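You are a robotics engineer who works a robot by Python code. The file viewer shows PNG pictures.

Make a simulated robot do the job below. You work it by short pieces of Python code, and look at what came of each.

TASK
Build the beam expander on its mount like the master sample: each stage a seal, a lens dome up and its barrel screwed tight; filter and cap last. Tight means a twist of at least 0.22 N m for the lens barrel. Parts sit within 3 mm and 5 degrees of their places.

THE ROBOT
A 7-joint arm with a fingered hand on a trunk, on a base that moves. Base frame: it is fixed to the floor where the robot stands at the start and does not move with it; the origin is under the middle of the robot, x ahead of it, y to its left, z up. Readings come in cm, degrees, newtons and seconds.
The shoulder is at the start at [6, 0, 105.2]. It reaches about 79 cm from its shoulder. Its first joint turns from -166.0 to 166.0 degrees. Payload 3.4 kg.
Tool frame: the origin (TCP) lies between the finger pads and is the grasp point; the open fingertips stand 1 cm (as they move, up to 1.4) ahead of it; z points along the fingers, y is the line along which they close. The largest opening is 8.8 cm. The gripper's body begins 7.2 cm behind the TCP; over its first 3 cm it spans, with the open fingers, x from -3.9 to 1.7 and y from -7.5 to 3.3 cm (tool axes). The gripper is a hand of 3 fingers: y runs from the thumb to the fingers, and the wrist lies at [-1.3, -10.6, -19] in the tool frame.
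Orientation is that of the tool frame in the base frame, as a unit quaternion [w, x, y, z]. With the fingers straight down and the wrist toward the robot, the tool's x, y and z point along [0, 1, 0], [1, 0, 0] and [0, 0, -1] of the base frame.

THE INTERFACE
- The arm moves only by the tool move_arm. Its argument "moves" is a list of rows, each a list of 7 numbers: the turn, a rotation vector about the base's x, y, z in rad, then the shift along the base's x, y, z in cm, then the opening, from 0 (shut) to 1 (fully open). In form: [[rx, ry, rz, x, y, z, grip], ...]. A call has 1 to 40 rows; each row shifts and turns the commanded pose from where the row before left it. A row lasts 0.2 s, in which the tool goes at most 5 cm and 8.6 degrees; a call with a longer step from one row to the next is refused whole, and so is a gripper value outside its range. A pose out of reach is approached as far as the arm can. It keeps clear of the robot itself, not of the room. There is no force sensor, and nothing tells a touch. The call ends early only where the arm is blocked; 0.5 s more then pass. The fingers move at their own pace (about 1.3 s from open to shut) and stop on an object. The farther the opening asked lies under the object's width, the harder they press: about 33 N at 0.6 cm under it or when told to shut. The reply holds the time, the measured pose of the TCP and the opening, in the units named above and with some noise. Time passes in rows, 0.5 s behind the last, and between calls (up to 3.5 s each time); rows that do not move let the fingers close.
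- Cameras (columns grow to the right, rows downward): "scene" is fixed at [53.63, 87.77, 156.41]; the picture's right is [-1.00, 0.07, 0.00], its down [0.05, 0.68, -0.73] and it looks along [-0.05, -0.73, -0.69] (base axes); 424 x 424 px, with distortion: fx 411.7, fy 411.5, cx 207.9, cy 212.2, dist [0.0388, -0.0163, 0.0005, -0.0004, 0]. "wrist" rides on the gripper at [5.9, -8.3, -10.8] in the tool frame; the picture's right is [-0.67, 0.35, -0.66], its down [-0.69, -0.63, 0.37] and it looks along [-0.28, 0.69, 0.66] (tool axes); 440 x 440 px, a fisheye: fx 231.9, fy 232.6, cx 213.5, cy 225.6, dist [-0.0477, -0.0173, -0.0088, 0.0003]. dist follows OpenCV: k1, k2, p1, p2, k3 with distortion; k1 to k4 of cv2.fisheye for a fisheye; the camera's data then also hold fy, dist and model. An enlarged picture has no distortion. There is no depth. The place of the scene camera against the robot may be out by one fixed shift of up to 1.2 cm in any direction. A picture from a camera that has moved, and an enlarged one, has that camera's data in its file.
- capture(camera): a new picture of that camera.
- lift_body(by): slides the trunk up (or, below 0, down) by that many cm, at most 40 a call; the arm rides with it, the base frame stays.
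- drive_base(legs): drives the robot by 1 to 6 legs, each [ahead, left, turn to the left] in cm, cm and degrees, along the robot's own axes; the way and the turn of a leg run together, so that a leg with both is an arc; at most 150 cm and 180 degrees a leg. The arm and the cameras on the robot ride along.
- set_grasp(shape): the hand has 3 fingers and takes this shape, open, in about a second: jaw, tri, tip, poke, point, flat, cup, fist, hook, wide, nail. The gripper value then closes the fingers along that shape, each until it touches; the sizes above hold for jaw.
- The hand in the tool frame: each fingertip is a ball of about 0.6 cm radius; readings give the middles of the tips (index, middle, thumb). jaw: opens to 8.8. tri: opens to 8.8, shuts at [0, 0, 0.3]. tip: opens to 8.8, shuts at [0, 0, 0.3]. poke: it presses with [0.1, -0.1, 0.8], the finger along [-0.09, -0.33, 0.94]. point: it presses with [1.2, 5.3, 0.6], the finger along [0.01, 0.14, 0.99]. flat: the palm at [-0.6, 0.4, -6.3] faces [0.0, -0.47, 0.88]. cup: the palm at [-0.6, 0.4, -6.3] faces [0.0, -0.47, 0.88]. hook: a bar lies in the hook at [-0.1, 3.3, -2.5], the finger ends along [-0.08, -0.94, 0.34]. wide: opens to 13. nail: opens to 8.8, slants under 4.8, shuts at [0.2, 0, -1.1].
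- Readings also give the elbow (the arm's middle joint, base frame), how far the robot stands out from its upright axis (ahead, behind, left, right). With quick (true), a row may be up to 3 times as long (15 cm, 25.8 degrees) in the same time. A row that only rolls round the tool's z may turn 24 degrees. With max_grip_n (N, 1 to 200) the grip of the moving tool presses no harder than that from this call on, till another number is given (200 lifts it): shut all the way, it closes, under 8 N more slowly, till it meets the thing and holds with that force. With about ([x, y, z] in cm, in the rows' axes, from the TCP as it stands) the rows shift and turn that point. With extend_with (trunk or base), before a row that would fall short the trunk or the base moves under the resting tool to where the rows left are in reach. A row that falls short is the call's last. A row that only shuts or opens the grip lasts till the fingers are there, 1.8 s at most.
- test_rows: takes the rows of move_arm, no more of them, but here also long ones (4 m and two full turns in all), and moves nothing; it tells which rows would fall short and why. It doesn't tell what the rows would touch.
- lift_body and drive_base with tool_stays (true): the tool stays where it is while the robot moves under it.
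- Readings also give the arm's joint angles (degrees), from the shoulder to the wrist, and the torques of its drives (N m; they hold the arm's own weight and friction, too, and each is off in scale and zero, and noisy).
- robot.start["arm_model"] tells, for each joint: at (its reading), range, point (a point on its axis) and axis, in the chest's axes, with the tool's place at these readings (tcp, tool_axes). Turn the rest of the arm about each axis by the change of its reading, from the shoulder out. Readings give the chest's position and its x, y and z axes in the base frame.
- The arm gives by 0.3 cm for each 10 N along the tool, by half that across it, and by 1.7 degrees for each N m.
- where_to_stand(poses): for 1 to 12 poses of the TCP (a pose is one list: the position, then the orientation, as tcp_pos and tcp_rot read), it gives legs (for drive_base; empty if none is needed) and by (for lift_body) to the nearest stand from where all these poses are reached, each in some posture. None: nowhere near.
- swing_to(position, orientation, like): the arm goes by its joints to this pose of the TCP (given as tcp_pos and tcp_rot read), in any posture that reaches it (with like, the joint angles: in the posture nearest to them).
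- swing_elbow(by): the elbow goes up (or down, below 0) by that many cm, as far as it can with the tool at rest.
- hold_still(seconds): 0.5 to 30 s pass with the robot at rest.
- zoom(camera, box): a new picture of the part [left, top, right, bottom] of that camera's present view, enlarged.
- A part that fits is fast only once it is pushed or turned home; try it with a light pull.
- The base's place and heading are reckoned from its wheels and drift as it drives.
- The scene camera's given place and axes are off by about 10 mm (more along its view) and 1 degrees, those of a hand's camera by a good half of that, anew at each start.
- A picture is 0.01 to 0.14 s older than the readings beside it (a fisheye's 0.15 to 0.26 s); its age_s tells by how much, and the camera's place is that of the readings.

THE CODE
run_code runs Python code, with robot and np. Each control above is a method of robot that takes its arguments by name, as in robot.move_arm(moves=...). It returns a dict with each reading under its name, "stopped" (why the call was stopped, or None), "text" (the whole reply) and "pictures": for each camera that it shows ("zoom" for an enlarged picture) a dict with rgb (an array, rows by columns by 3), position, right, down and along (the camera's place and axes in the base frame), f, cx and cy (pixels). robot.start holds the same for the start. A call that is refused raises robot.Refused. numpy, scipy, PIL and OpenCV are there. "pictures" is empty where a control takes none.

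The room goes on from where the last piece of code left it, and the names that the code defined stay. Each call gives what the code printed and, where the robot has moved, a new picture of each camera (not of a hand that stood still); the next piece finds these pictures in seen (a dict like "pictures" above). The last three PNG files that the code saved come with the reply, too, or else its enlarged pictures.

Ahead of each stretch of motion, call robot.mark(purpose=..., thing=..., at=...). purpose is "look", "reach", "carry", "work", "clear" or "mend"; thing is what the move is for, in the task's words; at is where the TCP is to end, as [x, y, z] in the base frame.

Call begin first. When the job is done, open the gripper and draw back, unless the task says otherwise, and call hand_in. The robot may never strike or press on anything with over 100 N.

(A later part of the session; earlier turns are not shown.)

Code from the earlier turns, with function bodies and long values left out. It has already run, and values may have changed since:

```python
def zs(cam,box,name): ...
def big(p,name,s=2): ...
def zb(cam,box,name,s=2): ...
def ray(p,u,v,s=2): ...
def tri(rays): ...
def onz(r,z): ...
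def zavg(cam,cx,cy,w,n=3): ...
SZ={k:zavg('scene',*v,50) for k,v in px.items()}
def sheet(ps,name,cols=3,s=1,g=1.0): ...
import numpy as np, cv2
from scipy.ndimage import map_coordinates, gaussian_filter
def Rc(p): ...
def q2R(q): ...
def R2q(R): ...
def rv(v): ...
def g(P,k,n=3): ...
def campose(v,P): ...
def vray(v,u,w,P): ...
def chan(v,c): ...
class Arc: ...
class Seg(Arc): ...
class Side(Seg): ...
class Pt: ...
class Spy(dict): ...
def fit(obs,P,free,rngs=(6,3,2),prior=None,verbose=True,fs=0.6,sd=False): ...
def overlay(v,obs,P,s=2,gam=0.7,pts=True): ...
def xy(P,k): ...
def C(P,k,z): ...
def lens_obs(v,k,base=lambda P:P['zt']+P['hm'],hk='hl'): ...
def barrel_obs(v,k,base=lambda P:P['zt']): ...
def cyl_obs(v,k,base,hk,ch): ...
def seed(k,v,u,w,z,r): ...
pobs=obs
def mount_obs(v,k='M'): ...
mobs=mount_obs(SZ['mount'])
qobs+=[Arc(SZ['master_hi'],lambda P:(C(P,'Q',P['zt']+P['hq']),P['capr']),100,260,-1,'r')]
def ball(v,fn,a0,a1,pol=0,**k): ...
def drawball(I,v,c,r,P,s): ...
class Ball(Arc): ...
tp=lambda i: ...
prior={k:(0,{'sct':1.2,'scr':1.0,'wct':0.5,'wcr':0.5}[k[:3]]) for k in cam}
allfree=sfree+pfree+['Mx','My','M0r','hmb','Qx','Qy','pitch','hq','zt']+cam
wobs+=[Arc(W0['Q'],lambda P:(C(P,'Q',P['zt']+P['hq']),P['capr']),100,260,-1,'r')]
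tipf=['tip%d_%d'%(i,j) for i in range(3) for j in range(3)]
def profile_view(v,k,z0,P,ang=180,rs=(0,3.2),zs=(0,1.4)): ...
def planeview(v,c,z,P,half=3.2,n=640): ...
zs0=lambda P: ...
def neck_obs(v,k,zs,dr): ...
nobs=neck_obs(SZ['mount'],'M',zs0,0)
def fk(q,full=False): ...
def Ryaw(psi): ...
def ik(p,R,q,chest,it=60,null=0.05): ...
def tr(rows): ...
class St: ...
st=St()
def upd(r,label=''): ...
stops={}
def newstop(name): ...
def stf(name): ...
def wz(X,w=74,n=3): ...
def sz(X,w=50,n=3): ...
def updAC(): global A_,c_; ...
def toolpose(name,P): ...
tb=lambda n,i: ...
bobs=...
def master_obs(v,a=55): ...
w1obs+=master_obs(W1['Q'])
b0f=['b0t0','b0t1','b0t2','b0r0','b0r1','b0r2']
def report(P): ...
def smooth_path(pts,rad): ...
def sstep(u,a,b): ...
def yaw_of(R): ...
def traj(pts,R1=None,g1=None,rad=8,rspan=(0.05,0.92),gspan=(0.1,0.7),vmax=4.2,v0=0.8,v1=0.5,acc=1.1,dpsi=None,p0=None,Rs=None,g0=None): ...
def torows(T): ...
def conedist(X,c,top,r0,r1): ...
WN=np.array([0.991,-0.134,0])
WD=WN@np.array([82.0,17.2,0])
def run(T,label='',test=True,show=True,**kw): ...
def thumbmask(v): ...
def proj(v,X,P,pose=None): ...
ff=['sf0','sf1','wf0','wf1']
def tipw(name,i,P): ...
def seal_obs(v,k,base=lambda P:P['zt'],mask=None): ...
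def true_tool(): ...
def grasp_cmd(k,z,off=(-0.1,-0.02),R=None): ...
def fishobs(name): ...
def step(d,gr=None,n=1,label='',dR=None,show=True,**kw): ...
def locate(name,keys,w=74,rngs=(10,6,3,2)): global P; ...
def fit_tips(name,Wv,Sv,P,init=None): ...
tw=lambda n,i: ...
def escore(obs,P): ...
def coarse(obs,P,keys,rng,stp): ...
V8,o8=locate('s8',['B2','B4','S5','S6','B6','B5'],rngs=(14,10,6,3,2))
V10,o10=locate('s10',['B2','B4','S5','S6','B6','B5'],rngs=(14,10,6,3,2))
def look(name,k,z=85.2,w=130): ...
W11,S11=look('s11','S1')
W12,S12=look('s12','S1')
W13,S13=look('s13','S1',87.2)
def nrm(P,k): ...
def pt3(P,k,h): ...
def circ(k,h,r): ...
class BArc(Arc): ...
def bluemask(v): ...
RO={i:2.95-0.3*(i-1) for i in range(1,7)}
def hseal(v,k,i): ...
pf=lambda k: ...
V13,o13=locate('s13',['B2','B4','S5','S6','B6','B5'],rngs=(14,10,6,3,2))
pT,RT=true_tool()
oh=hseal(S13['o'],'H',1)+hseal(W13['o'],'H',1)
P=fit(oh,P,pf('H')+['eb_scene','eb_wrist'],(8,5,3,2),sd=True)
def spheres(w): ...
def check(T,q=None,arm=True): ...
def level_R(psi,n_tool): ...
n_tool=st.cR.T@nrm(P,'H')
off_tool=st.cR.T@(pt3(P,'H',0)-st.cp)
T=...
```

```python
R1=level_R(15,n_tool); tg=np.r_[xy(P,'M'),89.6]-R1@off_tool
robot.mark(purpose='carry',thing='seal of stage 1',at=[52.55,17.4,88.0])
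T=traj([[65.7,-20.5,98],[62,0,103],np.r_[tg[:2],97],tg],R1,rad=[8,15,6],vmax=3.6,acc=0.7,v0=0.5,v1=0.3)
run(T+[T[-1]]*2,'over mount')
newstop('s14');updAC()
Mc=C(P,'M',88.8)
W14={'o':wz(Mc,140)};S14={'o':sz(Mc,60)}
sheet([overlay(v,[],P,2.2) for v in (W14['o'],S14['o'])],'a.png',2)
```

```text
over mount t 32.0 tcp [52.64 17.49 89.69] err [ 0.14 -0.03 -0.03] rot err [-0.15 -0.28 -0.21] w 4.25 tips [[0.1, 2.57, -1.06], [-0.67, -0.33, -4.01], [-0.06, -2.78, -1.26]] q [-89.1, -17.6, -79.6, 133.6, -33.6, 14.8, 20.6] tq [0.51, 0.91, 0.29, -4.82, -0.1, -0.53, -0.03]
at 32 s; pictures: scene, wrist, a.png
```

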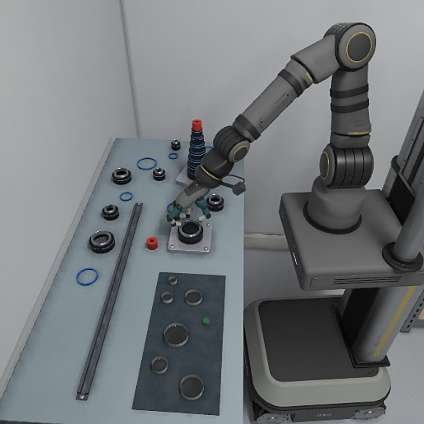

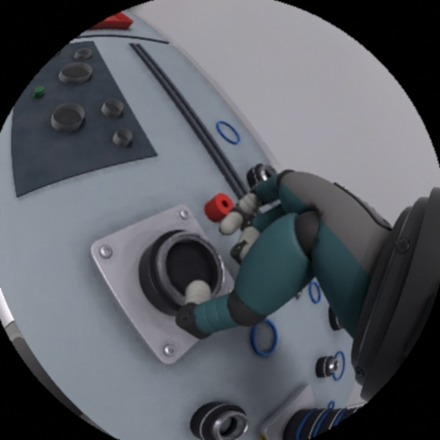

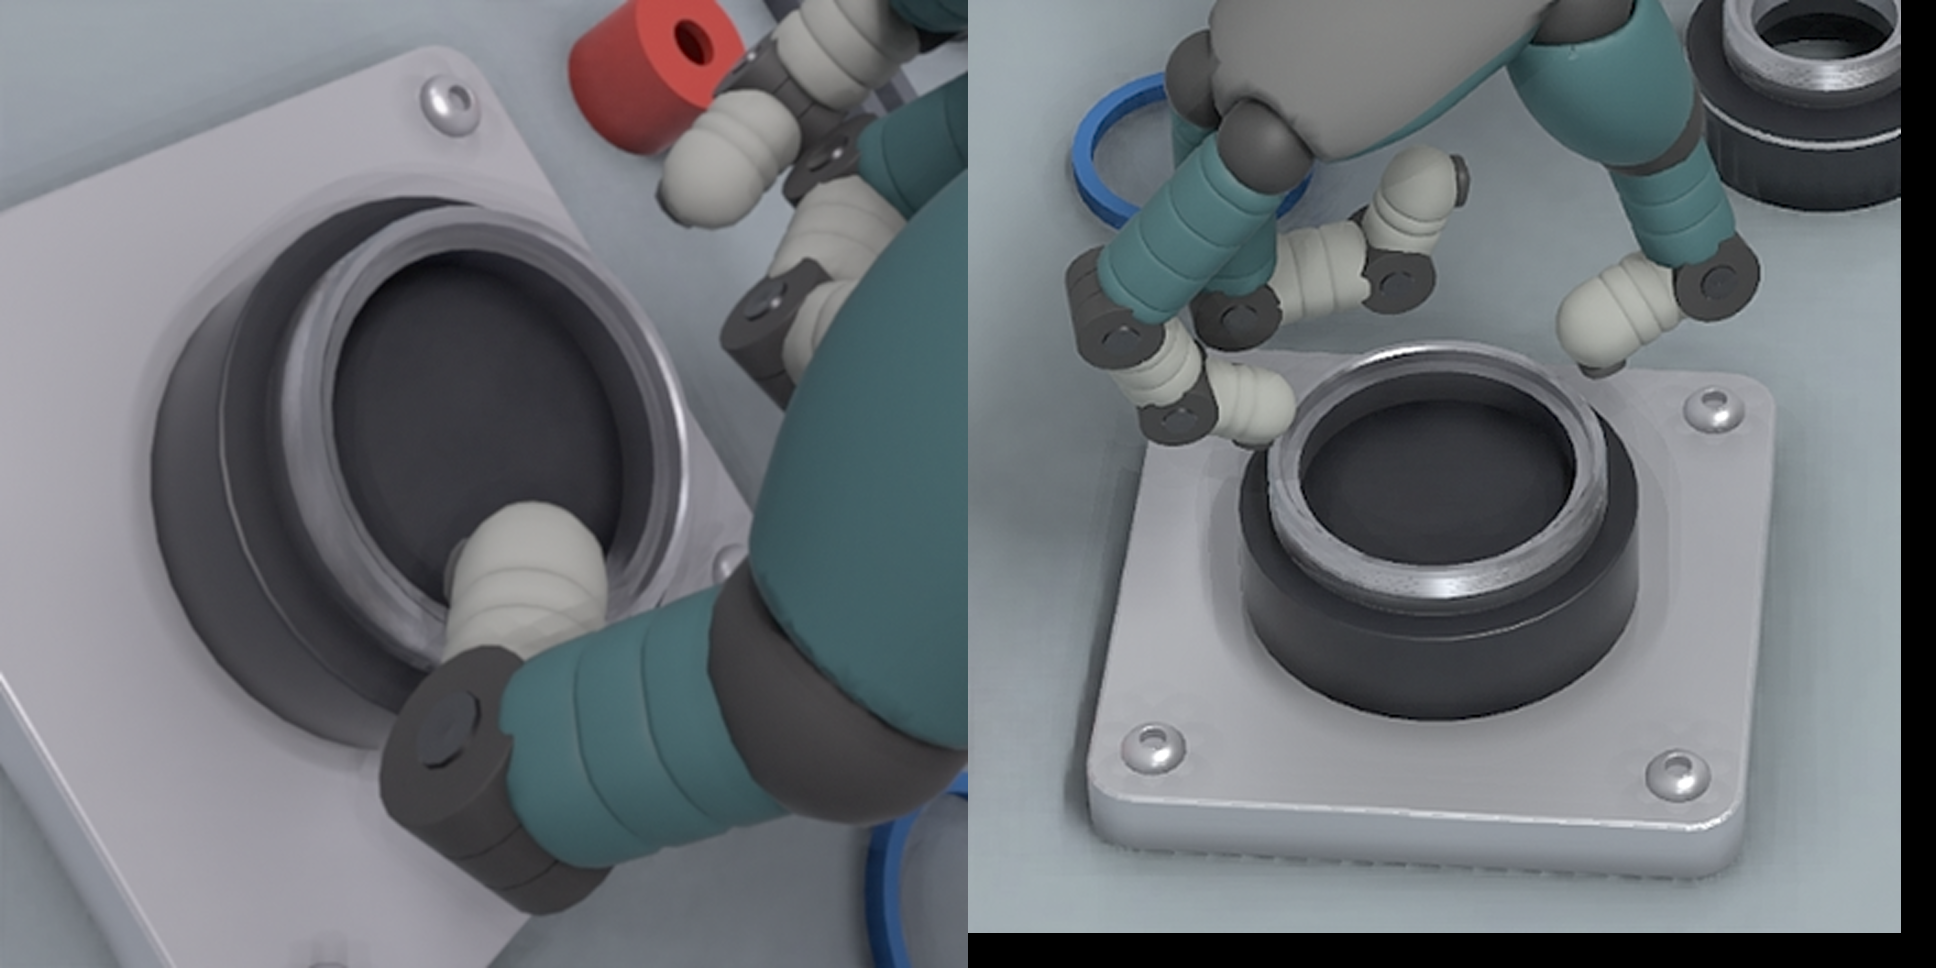

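```python
st.held=0
def tipfit(name,Wv,Sv,P,guess):
    ks=[name+'_k%d_%d'%(i,j) for i in (0,2) for j in range(3)]
    init=[Pt(v,tw(name,i),((u[0]-ox)/1.45,(u[1]-oy)/1.45)) for v,i,u,ox,oy in zip((Wv['f'],Wv['t'],Sv['g'],Sv['t']),(0,2,0,2),guess,(638,1276,638,1276),(0,0,638,638))]
    ob=[Ball(Wv['f'],tb(name,0),70,220,-1,'R',thr=.5),Ball(Wv['t'],tb(name,2),200,340,-1,'R',thr=.5),
        Ball(Sv['g'],tb(name,0),-50,70,-1,'R',thr=.5),Ball(Sv['t'],tb(name,2),120,230,-1,'R',thr=.5)]
    Pq=fit(init,P,ks,(0,),{k:(0,0.3) for k in ks},verbose=False)
    return fit(ob,Pq,ks,(5,3),{k:(0,0.3) for k in ks}),ob
ims=[]
for name,Wv,Sv,gs in [('s11',W11,S11,[(965,312),(1585,308),(930,940),(1596,945)]),('s12',W12,S12,[(973,318),(1605,300),(951,947),(1598,945)]),('s13',W13,S13,[(968,320),(1600,302),(942,955),(1591,951)])]:
    Pq=dict(P)
    if name!='s13':
        Pq.update(Hz=85.0,Ha=0,Hb=0,Hx=66.0,Hy=-20.95)
        o=hseal(Sv['o'],'H',1);Pq=coarse(o,Pq,['Hx','Hy'],0.3,0.05);Pq=fit(o,Pq,['Hx','Hy'],(3,2),verbose=False)
        o=hseal(Wv['o'],'H',1);Pq=coarse(o,Pq,stf(name)[:3],0.3,0.1);Pq=fit(o,Pq,stf(name)[:3],(5,3,2),verbose=False)
    Pq,ob=tipfit(name,Wv,Sv,Pq,gs)
    for i in (0,2):
        d=tipw(name,i,Pq)-pt3(Pq,'H',0);h=d@nrm(Pq,'H');print(name,i,d,'h',round(h,3),'radial',round(np.sqrt(d@d-h*h),3),g(Pq,name+'_k%d_'%i))
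    ims+=[overlay(Sv[k],[],Pq,4)[600:1100,600:1100] for k in 'gt']
sheet(ims,'a.png',2)
z=sz([65,-14,85],70);sheet([z],'b.png',1,2)
```

```text
n 103 med|r| 0.36 out 7%
s11 0 [3.364 0.435 0.706] h 0.706 radial 3.392 [-0.015 -0.008 -0.122]
s11 2 [-3.371 -0.507  0.746] h 0.746 radial 3.409 [ 0.165 -0.151 -0.155]
n 104 med|r| 0.30 out 2%
s12 0 [3.071 0.358 0.821] h 0.821 radial 3.092 [-0.008 -0.048 -0.17 ]
s12 2 [-3.12  -0.456  0.836] h 0.836 radial 3.153 [ 0.111 -0.075 -0.137]
n 100 med|r| 0.63 out 10%
s13 0 [3.115 0.301 0.809] h 0.806 radial 3.131 [-0.043 -0.063 -0.142]
s13 2 [-3.071 -0.472  0.851] h 0.84 radial 3.11 [ 0.149 -0.109 -0.212]
at 32 s; pictures: a.png, b.png
```

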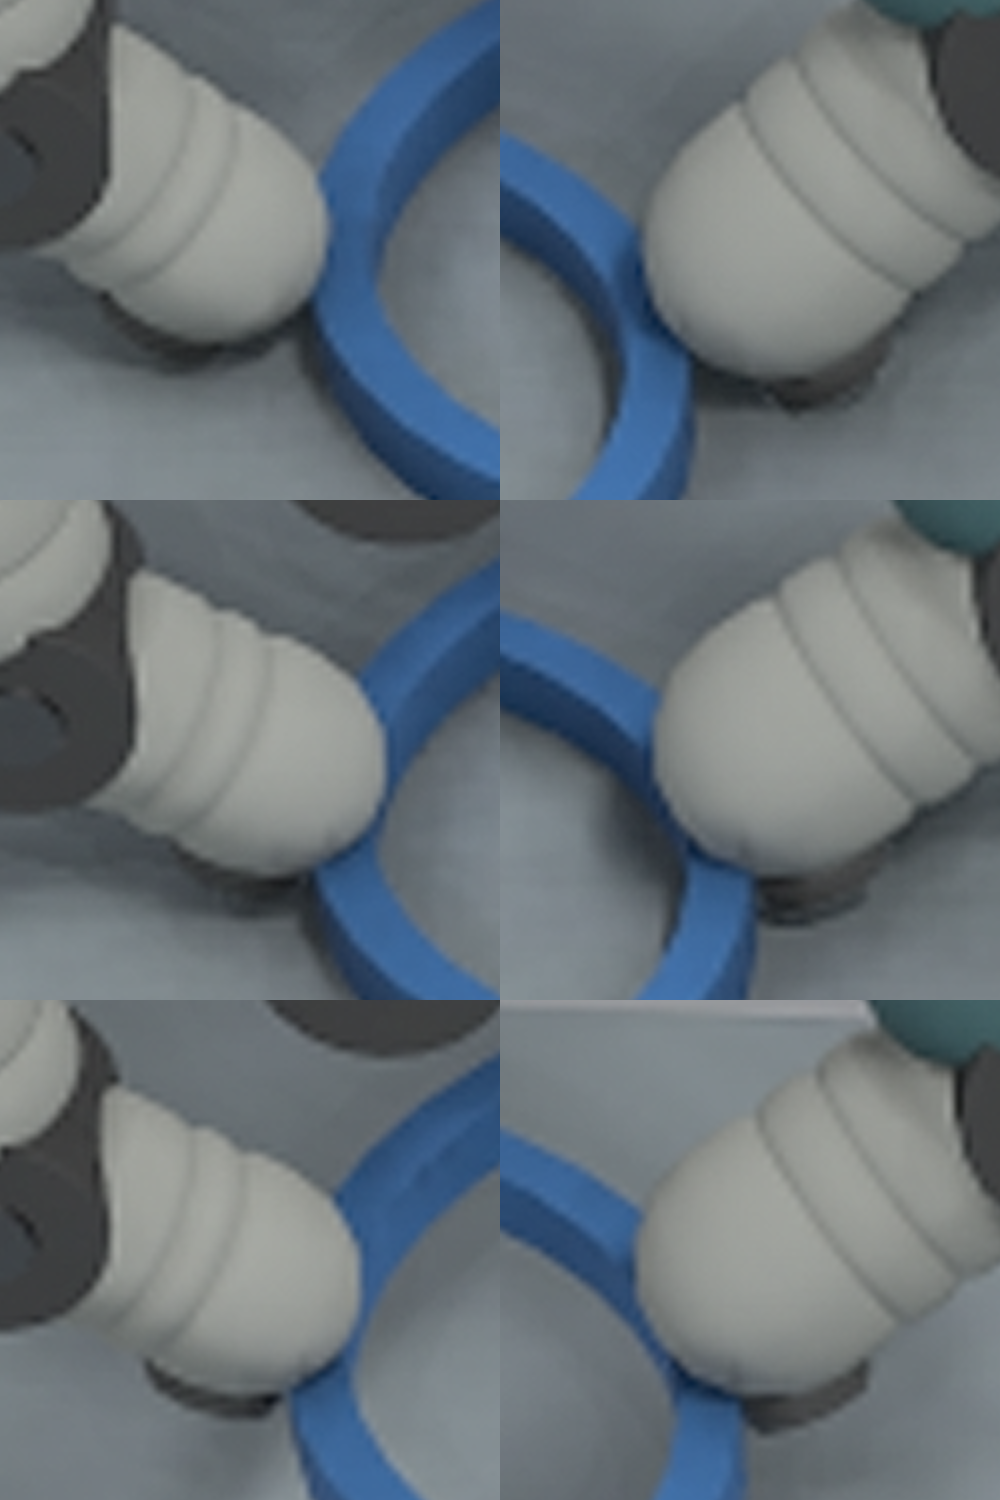

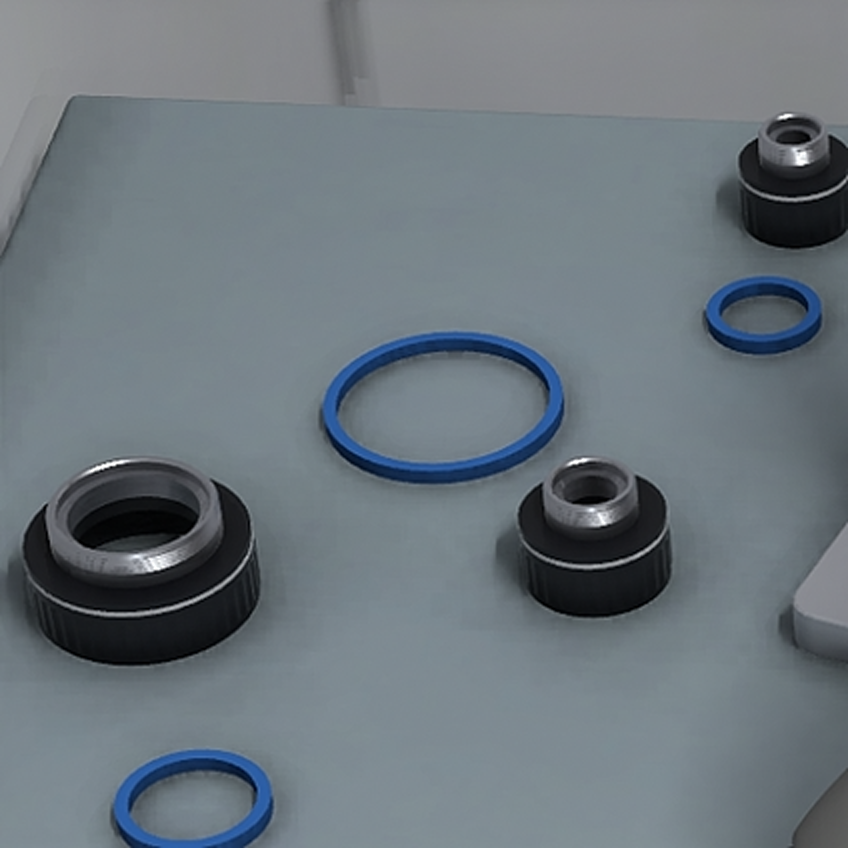

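```python
def neck_obs2(v,k,zs,dr,mask=None):
    hn=lambda P:zs(P)+P['hnk']
    return [Arc(v,lambda P:(C(P,k,hn(P)-P['dseat']),P['N0b']-dr),110,250,1,mask=mask),
      Arc(v,lambda P:(C(P,k,hn(P)),P['N0i']-dr),-25,25,1,mask=mask)]
V14={k:wz(C(P,k,85.6),74) for k in ['L1','L3','L5','L6','F','cap','S3','S4','B3','B5']}
V14['M']=W14['o']
o14=sum([lens_obs(V14[k],k) for k in ['L1','L3','L5','L6']],[])+seal_obs(V14['S3'],'S3')+seal_obs(V14['S4'],'S4')+barrel_obs(V14['B3'],'B3')+barrel_obs(V14['B5'],'B5')
o14+=cyl_obs(V14['F'],'F',lambda P:P['zt']+P['hm'],'hf','g')+cyl_obs(V14['cap'],'cap',lambda P:P['zt'],'hc','r')
o14+=mount_obs(V14['M'])[:1]+mount_obs(V14['M'])[3:]+neck_obs2(V14['M'],'M',zs0,0)
P=coarse(o14,P,stf('s14')[:3],0.3,0.1)
P=fit(o14,P,stf('s14'),(8,5,3,2));print({k:round(P[k],3) for k in stf('s14')})
V14['f']=wz(tipw('s14',0,P),50);V14['t']=wz(tipw('s14',2,P),50)
S14['g']=sz(tipw('s14',0,P),24,6);S14['t']=sz(tipw('s14',2,P),24,6)
b14=[Ball(V14['f'],tb('s14',0),70,220,0,'R',thr=.5),Ball(V14['t'],tb('s14',2),200,340,-1,'R',thr=.5),
        Ball(S14['g'],tb('s14',0),-50,70,-1,'R',thr=.5),Ball(S14['t'],tb('s14',2),120,230,-1,'R',thr=.5)]
sheet([overlay(v,o14+b14,P,1.1) for v in list(V14.values())+[S14['g'],S14['t']]],'a.png',4)
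```

```text
n 868 med|r| 0.20 out 3%
{'s14_t0': np.float64(-0.061), 's14_t1': np.float64(-0.04), 's14_t2': np.float64(-0.065), 's14_r0': -0.103, 's14_r1': 0.009, 's14_r2': -0.054}
at 32 s; pictures: a.png
```

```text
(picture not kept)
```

```python
P['S1x'],P['S1y']=65.92,-20.90
sobs=[]
for i in range(1,7):
    k='S%d'%i; sobs+=seal_obs(SZ[k],k,mask=(lambda e:e[:,0]>207) if i==2 else None)
OBS=sobs+pobs+mobs+nobs+qobs+wobs+bobs+w1obs+o8+o10+o13+o14
for o in OBS: o.search(P,3)
sts=['s1','s8','s10','s13','s14']
for s in sts:
    for i in range(3): prior[s+'_t%d'%i]=(0,0.07);prior[s+'_r%d'%i]=(0,0.08)
for k in ['b0t2']: prior[k]=(0,0.1)
for k in ['b0r0','b0r1']: prior[k]=(0,0.08)
for k in tipf: prior[k]=(0,0.08)
for i in range(1,7): prior['B%dr'%i]=(RO[i],0.004);prior['L%dr'%i]=(RO[i]-0.6,0.004)
prior['pitch']=(2.2,0.003)
FREE=list(dict.fromkeys(allfree+['rtip','rthumb','hp','hm']+tipf+b0f+sum([stf(s) for s in sts],[])+ff))
P=fit(OBS,P,FREE,(0,0,2),prior,sd=True);report(P)
for s in sts: print(s,g(P,s+'_t'),g(P,s+'_r'),'tcp reading - true',stops[s]['p']-toolpose(s,P)[0])
print({k:round(P[k],3) for k in ff})
z=sz([64.6,-14.5,85.2],44);X=onz(vray(z,212,212,P),85.2);P['S1x'],P['S1y']=X[:2]
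o=seal_obs(z,'S1');P=coarse(o,P,['S1x','S1y'],0.8,0.08);P=fit(o,P,['S1x','S1y'],(3,2));print(xy(P,'S1'))
```

```text
n 7295 med|r| 0.14 out 1%
{'sct0': (0.463, 0.111), 'sct1': (-0.881, 0.079), 'sct2': (-1.187, 0.115), 'scr0': (-1.024, 0.029), 'scr1': (0.012, 0.048), 'scr2': (0.226, 0.046), 'wct0': (0.349, 0.051), 'wct1': (0.263, 0.05), 'wct2': (-0.041, 0.066), 'wcr0': (0.97, 0.051), 'wcr1': (-0.198, 0.049), 'wcr2': (0.068, 0.06), 'b0t0': (-0.023, 0.057), 'b0t1': (0.116, 0.056), 'b0t2': (-0.029, 0.04), 'b0r0': (-0.025, 0.038), 'b0r1': (-0.003, 0.039), 'b0r2': (0.181, 0.042), 'zt': (85.059, 0.064), 'hm': (0.253, 0.008), 'rtip': (0.575, 0.016), 'rthumb': (0.625, 0.029), 'hp': (1.163, 0.014), 'hs': (0.387, 0.004), 'hl': (0.92, 0.003), 'hb': (1.75, 0.006), 'hw': (1.499, 0.003), 'hc': (1.886, 0.01), 'hf': (0.932, 0.01), 'hmb': (3.007, 0.01), 'pitch': (2.203, 0.002), 'hq': (18.095, 0.016)}
tips [[0.033, -0.014, -0.003], [-0.015, -0.045, 0.041], [0.008, 0.052, -0.027]]
M 52.57 17.44 d6.057; Q 49.64 -6.98 d6.030; S1 65.92 -20.86 d5.892; S2 45.61 -19.87 d5.285; S3 75.94 27.82 d4.689; S4 56.43 6.11 d4.092; S5 69.58 0.53 d3.479; S6 56.69 -18.03 d2.905; L1 56.29 43.98 d4.694; L2 53.62 54.46 d4.092; L3 52.55 35.35 d3.497; L4 59.37 49.99 d2.897; L5 58.11 35.03 d2.297; L6 56.93 30.61 d1.696; B1 73.76 18.05 d5.897; B2 71.33 -7.55 d5.302; B3 45.64 5.67 d4.696; B4 72.83 7.65 d4.100; B5 60.70 -7.81 d3.502; B6 55.80 -22.72 d2.902; F 50.27 41.48 d1.281; cap 61.79 19.39 d2.495
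s1 [0.006 0.062 0.158] [ 0.079 -0.011  0.013] tcp reading - true [-0.028 -0.172 -0.075]
s8 [-0.009 -0.032 -0.092] [ 0.033  0.01  -0.091] tcp reading - true [-0.064 -0.074 -0.016]
s10 [-0.06  -0.013  0.058] [ 0.039 -0.017  0.005] tcp reading - true [ 0.04  -0.055  0.078]
s13 [ 0.139 -0.023 -0.175] [-0.093  0.003  0.079] tcp reading - true [-0.013  0.04   0.162]
s14 [-0.073 -0.001  0.06 ] [-0.058  0.014 -0.037] tcp reading - true [-0.075 -0.038 -0.082]
{'sf0': 0.164, 'sf1': 0.021, 'wf0': 0.024, 'wf1': -0.074}
n 112 med|r| 0.28 out 0%
[ 64.641 -14.576]
at 32 s; pictures: 690_zoom.png, 691_zoom.png, 692_zoom.png
```

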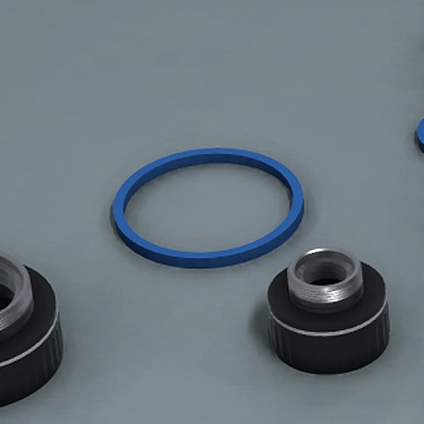

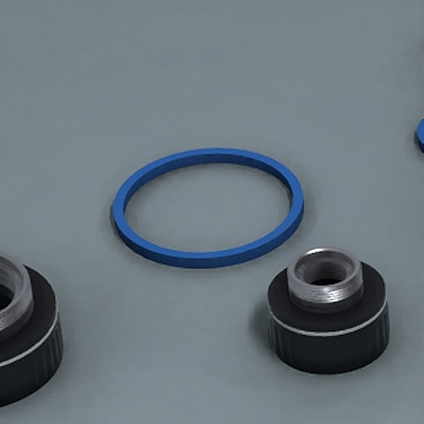

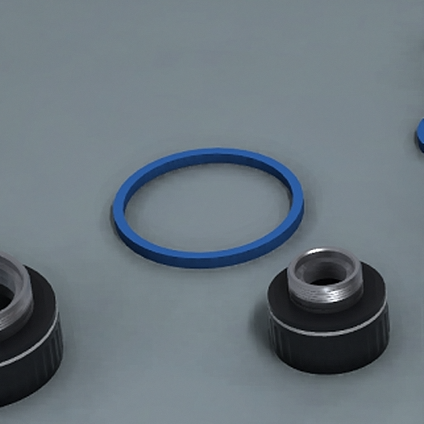

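```python
def plan(tg,R1,g1=None,up0=5,up1=5,need=3.0,Hs=(0,3,6,9,12,15),lats=(0,5,-5,10,-10),rspans=((0.08,0.9),),gspan=(0.1,0.1001),verbose=True,**kw):
    p0=st.cp;tg=np.array(tg,float);a=p0+[0,0,up0];b=tg+[0,0,up1];d=b[:2]-a[:2];L=np.linalg.norm(d);n=np.array([-d[1],d[0],0])/L
    cands=[]
    for H in Hs:
        for lat in lats:
            for rs in rspans:
                z=max(a[2],b[2])+H
                if H==0 and lat==0: pts=[a,b,tg];rad=[min(up0,L/2)*1.6,min(up1,L/2)*1.6]
                else:
                    m=(a+b)/2+n*lat;m[2]=z+0.25*H
                    pts=[a+[0,0,0.55*(z-a[2])],m,b+[0,0,0.55*(z-b[2])],tg];rad=[10,20,10]
                T=traj(pts,R1,g1,rad=rad,rspan=rs,gspan=gspan,**kw)
                cands.append((len(T)+0.02*smooth_path([p0]+pts,rad)[1]+0.03*abs(lat),H,lat,rs,T))
    cands.sort(key=lambda c:c[0]);best=None
    for c in cands:
        res,who,q=check(c[4]); sc=min(res['master'],res['tower'],res['wall']+1.5)
        if res['reach']>56.3: continue
        if best is None or sc>best[0]+0.2: best=(sc,c,res,who,q)
        if sc>=need: best=(sc,c,res,who,q);break
    if verbose: print('plan rows',len(best[1][4]),'H,lat,rs',best[1][1:4],best[2],best[3],best[4])
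    plan.clear=best[0]
    return best[1][4]
robot.mark(purpose='mend',thing='seal of stage 1',at=[64.6,-14.6,84.9])
R1=Ryaw(35);tg=C(P,'S1',86.4)-R1@np.array([0.06,-0.1,0])+np.array([-0.1,0.2,0])
T=plan(tg,R1,5.8/8.8,up0=4,up1=6,rspans=((0.08,0.9),(0.3,0.95),(0.05,0.6)))
if plan.clear>2.5:
    run(T+[T[-1]]*2,'hover S1')
    newstop('s15');updAC()
    V15,o15=locate('s15',['B2','B4','S5','B5','S6'],rngs=(14,10,6,3,2))
    print('true-cmd',true_tool()[0]-st.cp)
    W15,S15=look('s15b','S1')
```

```text
plan rows 15 H,lat,rs (6, 0, (0.08, 0.9)) {'master': 3.3, 'tower': 8.7, 'wall': 7.3, 'reach': 52.8, 'j6': 18.1, 'elz': 105.9} {'master': (10, 13), 'wall': (13, 6), 'tower': (3, 2)} [-109.  -76. -101.   63.  -44.   62.  -53.]
hover S1 t 35.5 tcp [ 64.83 -14.42  86.37] err [ 0.17 -0.05 -0.03] rot err [ 0.1  -0.31 -0.13] w 5.76 tips [[-0.02, 3.44, -0.51], [-0.67, -0.33, -4.01], [0.09, -3.53, -0.48]] q [-110.2, -73.7, -104.6, 61.8, -39.0, 61.0, -54.9] tq [0.83, 8.52, 2.85, -1.77, 0.35, -0.31, -0.01]
n 425 med|r| 0.20 out 1%
tool [ 64.89 -14.42  86.53] [0.038 0.148 0.168] [0.056 0.101 0.007]
true-cmd [ 0.233 -0.052  0.13 ]
at 36 s; pictures: scene, wrist, a.png
```

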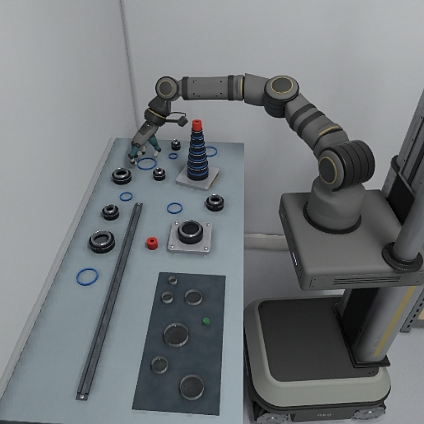

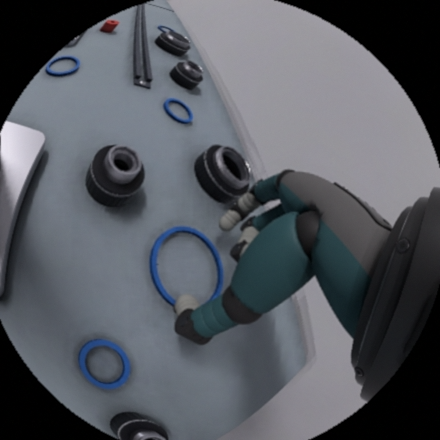

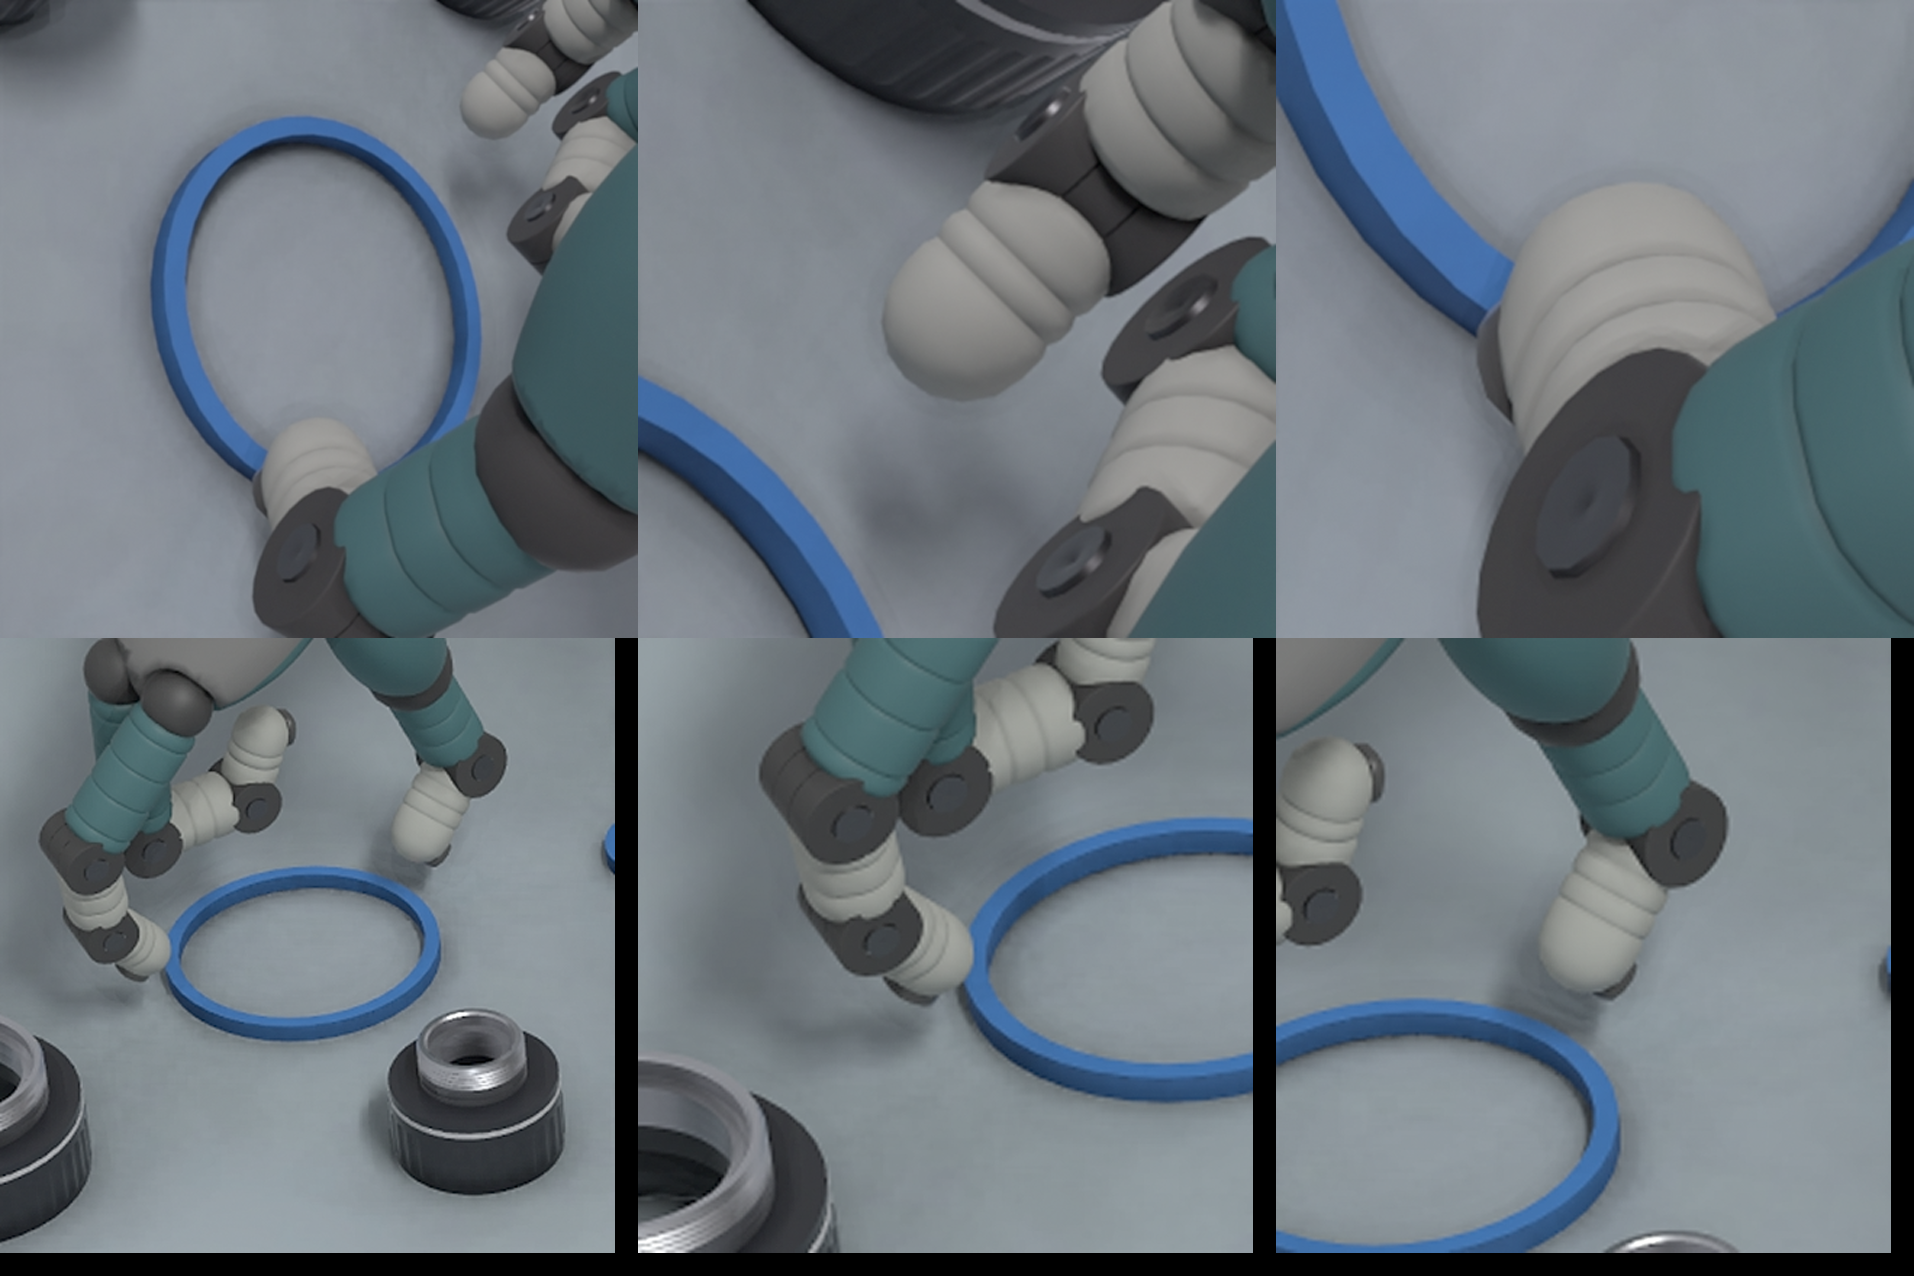

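```python
for a,b in zip(stf('s15b'),stf('s15')): P[a]=P[b]
def tipauto(name,Wv,Sv,P):
    Pq=dict(P);allob=[]
    for i,ob in ((0,[Ball(Wv['f'],tb(name,0),70,220,-1,'R',thr=.5),Ball(Sv['g'],tb(name,0),-50,70,-1,'R',thr=.5)]),(2,[Ball(Wv['t'],tb(name,2),200,330,-1,'R',thr=.5),Ball(Sv['t'],tb(name,2),100,220,-1,'R',thr=.5)])):
        ks=[name+'_k%d_%d'%(i,j) for j in range(3)]
        Pq=coarse(ob,Pq,ks,0.24,0.04); Pq=fit(ob,Pq,ks,(4,3),{k:(0,0.3) for k in ks},verbose=False);allob+=ob
    return Pq,allob
Pq,ob=tipauto('s15b',W15,S15,P)
t0,t2=tipw('s15b',0,Pq),tipw('s15b',2,Pq);print(t0,t2,g(Pq,'s15b_k0_'),g(Pq,'s15b_k2_'))
mid=(t0+t2)/2; d=C(P,'S1',0)-mid; d[2]=0; print('shift',d)
sheet([overlay(v,ob,Pq,1.1) for v in (W15['f'],W15['t'],S15['g'],S15['t'])],'b.png',4)
```

```text
[ 67.697 -12.245  87.148] [ 61.996 -16.407  87.119] [ 0.158  0.119 -0.094] [-0.079 -0.035 -0.091]
shift [-0.206 -0.25   0.   ]
at 36 s; pictures: b.png
```

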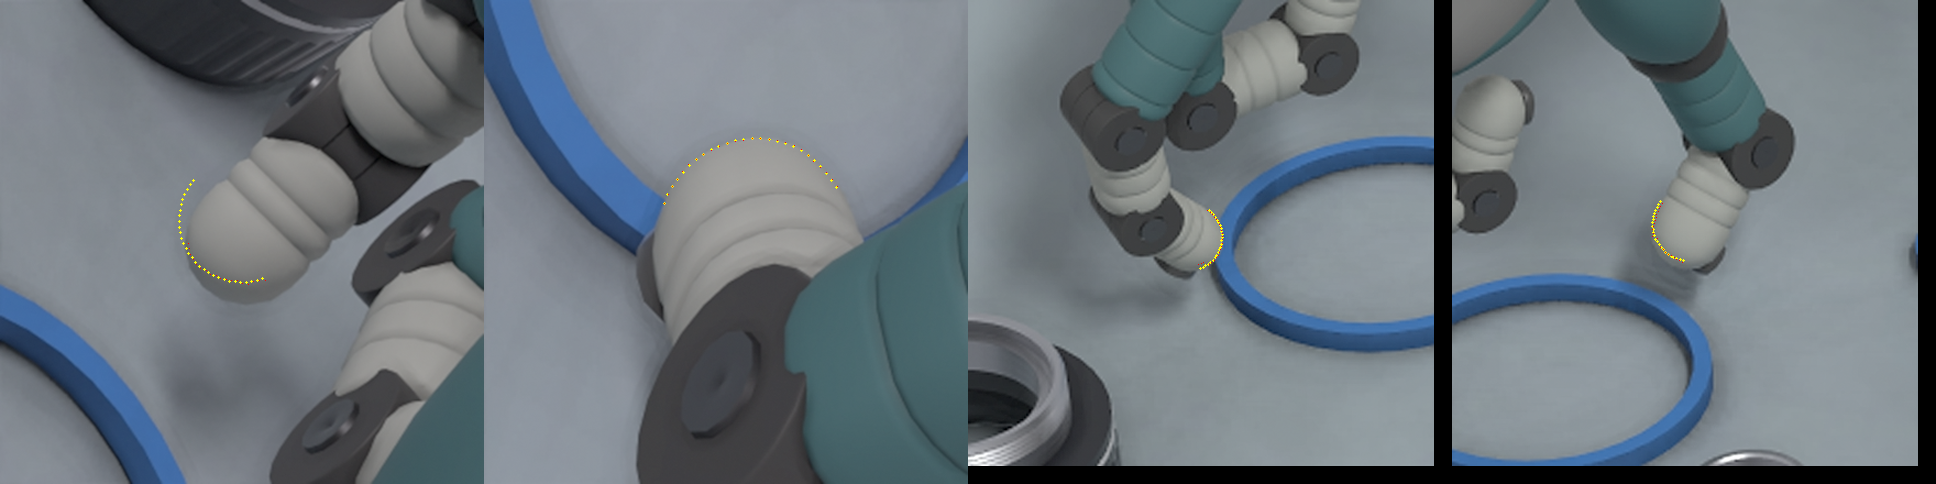

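```python
_chan0=chan
def chan(v,c):
    if c=='w':
        if '_c' not in v: v['_c']={}
        if 'w' not in v['_c']:
            I=np.asarray(v['rgb'],np.float32); v['_c']['w']=gaussian_filter(np.clip((I[...,0]-I[...,2])/(I.mean(2)+20)*400,-70,30),1.0)
        return v['_c']['w']
    return _chan0(v,c)
def tipauto(name,Wv,Sv,P):
    Pq=dict(P);allob=[]
    for i,ob in ((0,[Ball(Wv['f'],tb(name,0),70,220,-1,'w',thr=.5),Ball(Sv['g'],tb(name,0),-50,70,-1,'w',thr=.5)]),(2,[Ball(Wv['t'],tb(name,2),200,330,-1,'w',thr=.5),Ball(Sv['t'],tb(name,2),100,220,-1,'w',thr=.5)])):
        ks=[name+'_k%d_%d'%(i,j) for j in range(3)]
        Pq=coarse(ob,Pq,ks,0.24,0.04); Pq=fit(ob,Pq,ks,(4,3),{k:(0,0.3) for k in ks},verbose=False);allob+=ob
    return Pq,allob
Pq,ob=tipauto('s15b',W15,S15,P)
t0,t2=tipw('s15b',0,Pq),tipw('s15b',2,Pq);print(t0,t2,g(Pq,'s15b_k0_'),g(Pq,'s15b_k2_'))
mid=(t0+t2)/2; d=C(P,'S1',0)-mid; d[2]=0; print('shift',d, 'mid in tool',true_tool()[1].T@(mid-true_tool()[0]))
sheet([overlay(v,ob,Pq,1.1) for v in (W15['f'],W15['t'],S15['g'],S15['t'])],'b.png',4)
if np.linalg.norm(d)<0.45:
    tg=st.cp+d;tg[2]=84.85
    T=traj([tg+[0,0,0.8],tg],rad=0.8,vmax=0.7,v0=0.3,v1=0.2,acc=0.3)
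    T+=[(tg+[0,0,-z],st.cR,0.0) for z in (0.1,0.2,0.3,0.38,0.44)]
    run(T,'nails down, shut',test=False,max_grip_n=5)
    step([0,0,0],None,3,'wait')
    W16,S16=look('s16','S1')
```

```text
[ 67.763 -12.443  87.074] [ 62.066 -16.413  87.037] [-0.041  0.059 -0.021] [-0.124  0.019 -0.009]
shift [-0.273 -0.148  0.   ] mid in tool [-0.027  0.013 -0.525]
nails down, shut t 37.5 tcp [ 64.42 -14.67  84.96] err [ 0.04 -0.15  0.55] rot err [ 0.09 -0.57 -0.18] w 4.99 tips [[-0.12, 3.06, -1.06], [-0.65, -0.33, -4.48], [0.04, -3.2, -1.01]] q [-109.4, -73.5, -107.2, 63.6, -36.8, 58.4, -56.5] tq [0.64, 5.63, 0.56, -0.04, -0.57, 0.47, -0.15]
wait t 38.2 tcp [ 64.42 -14.67  84.96] err [ 0.04 -0.15  0.55] rot err [ 0.09 -0.57 -0.18] w 5.0 tips [[-0.12, 3.06, -1.06], [-0.65, -0.18, -4.76], [0.04, -3.2, -1.01]] q [-109.3, -73.5, -107.2, 63.7, -36.8, 58.4, -56.5] tq [0.26, 6.03, 0.45, -0.39, -0.57, 0.59, -0.12]
at 38 s; pictures: scene, wrist, b.png, a.png
```

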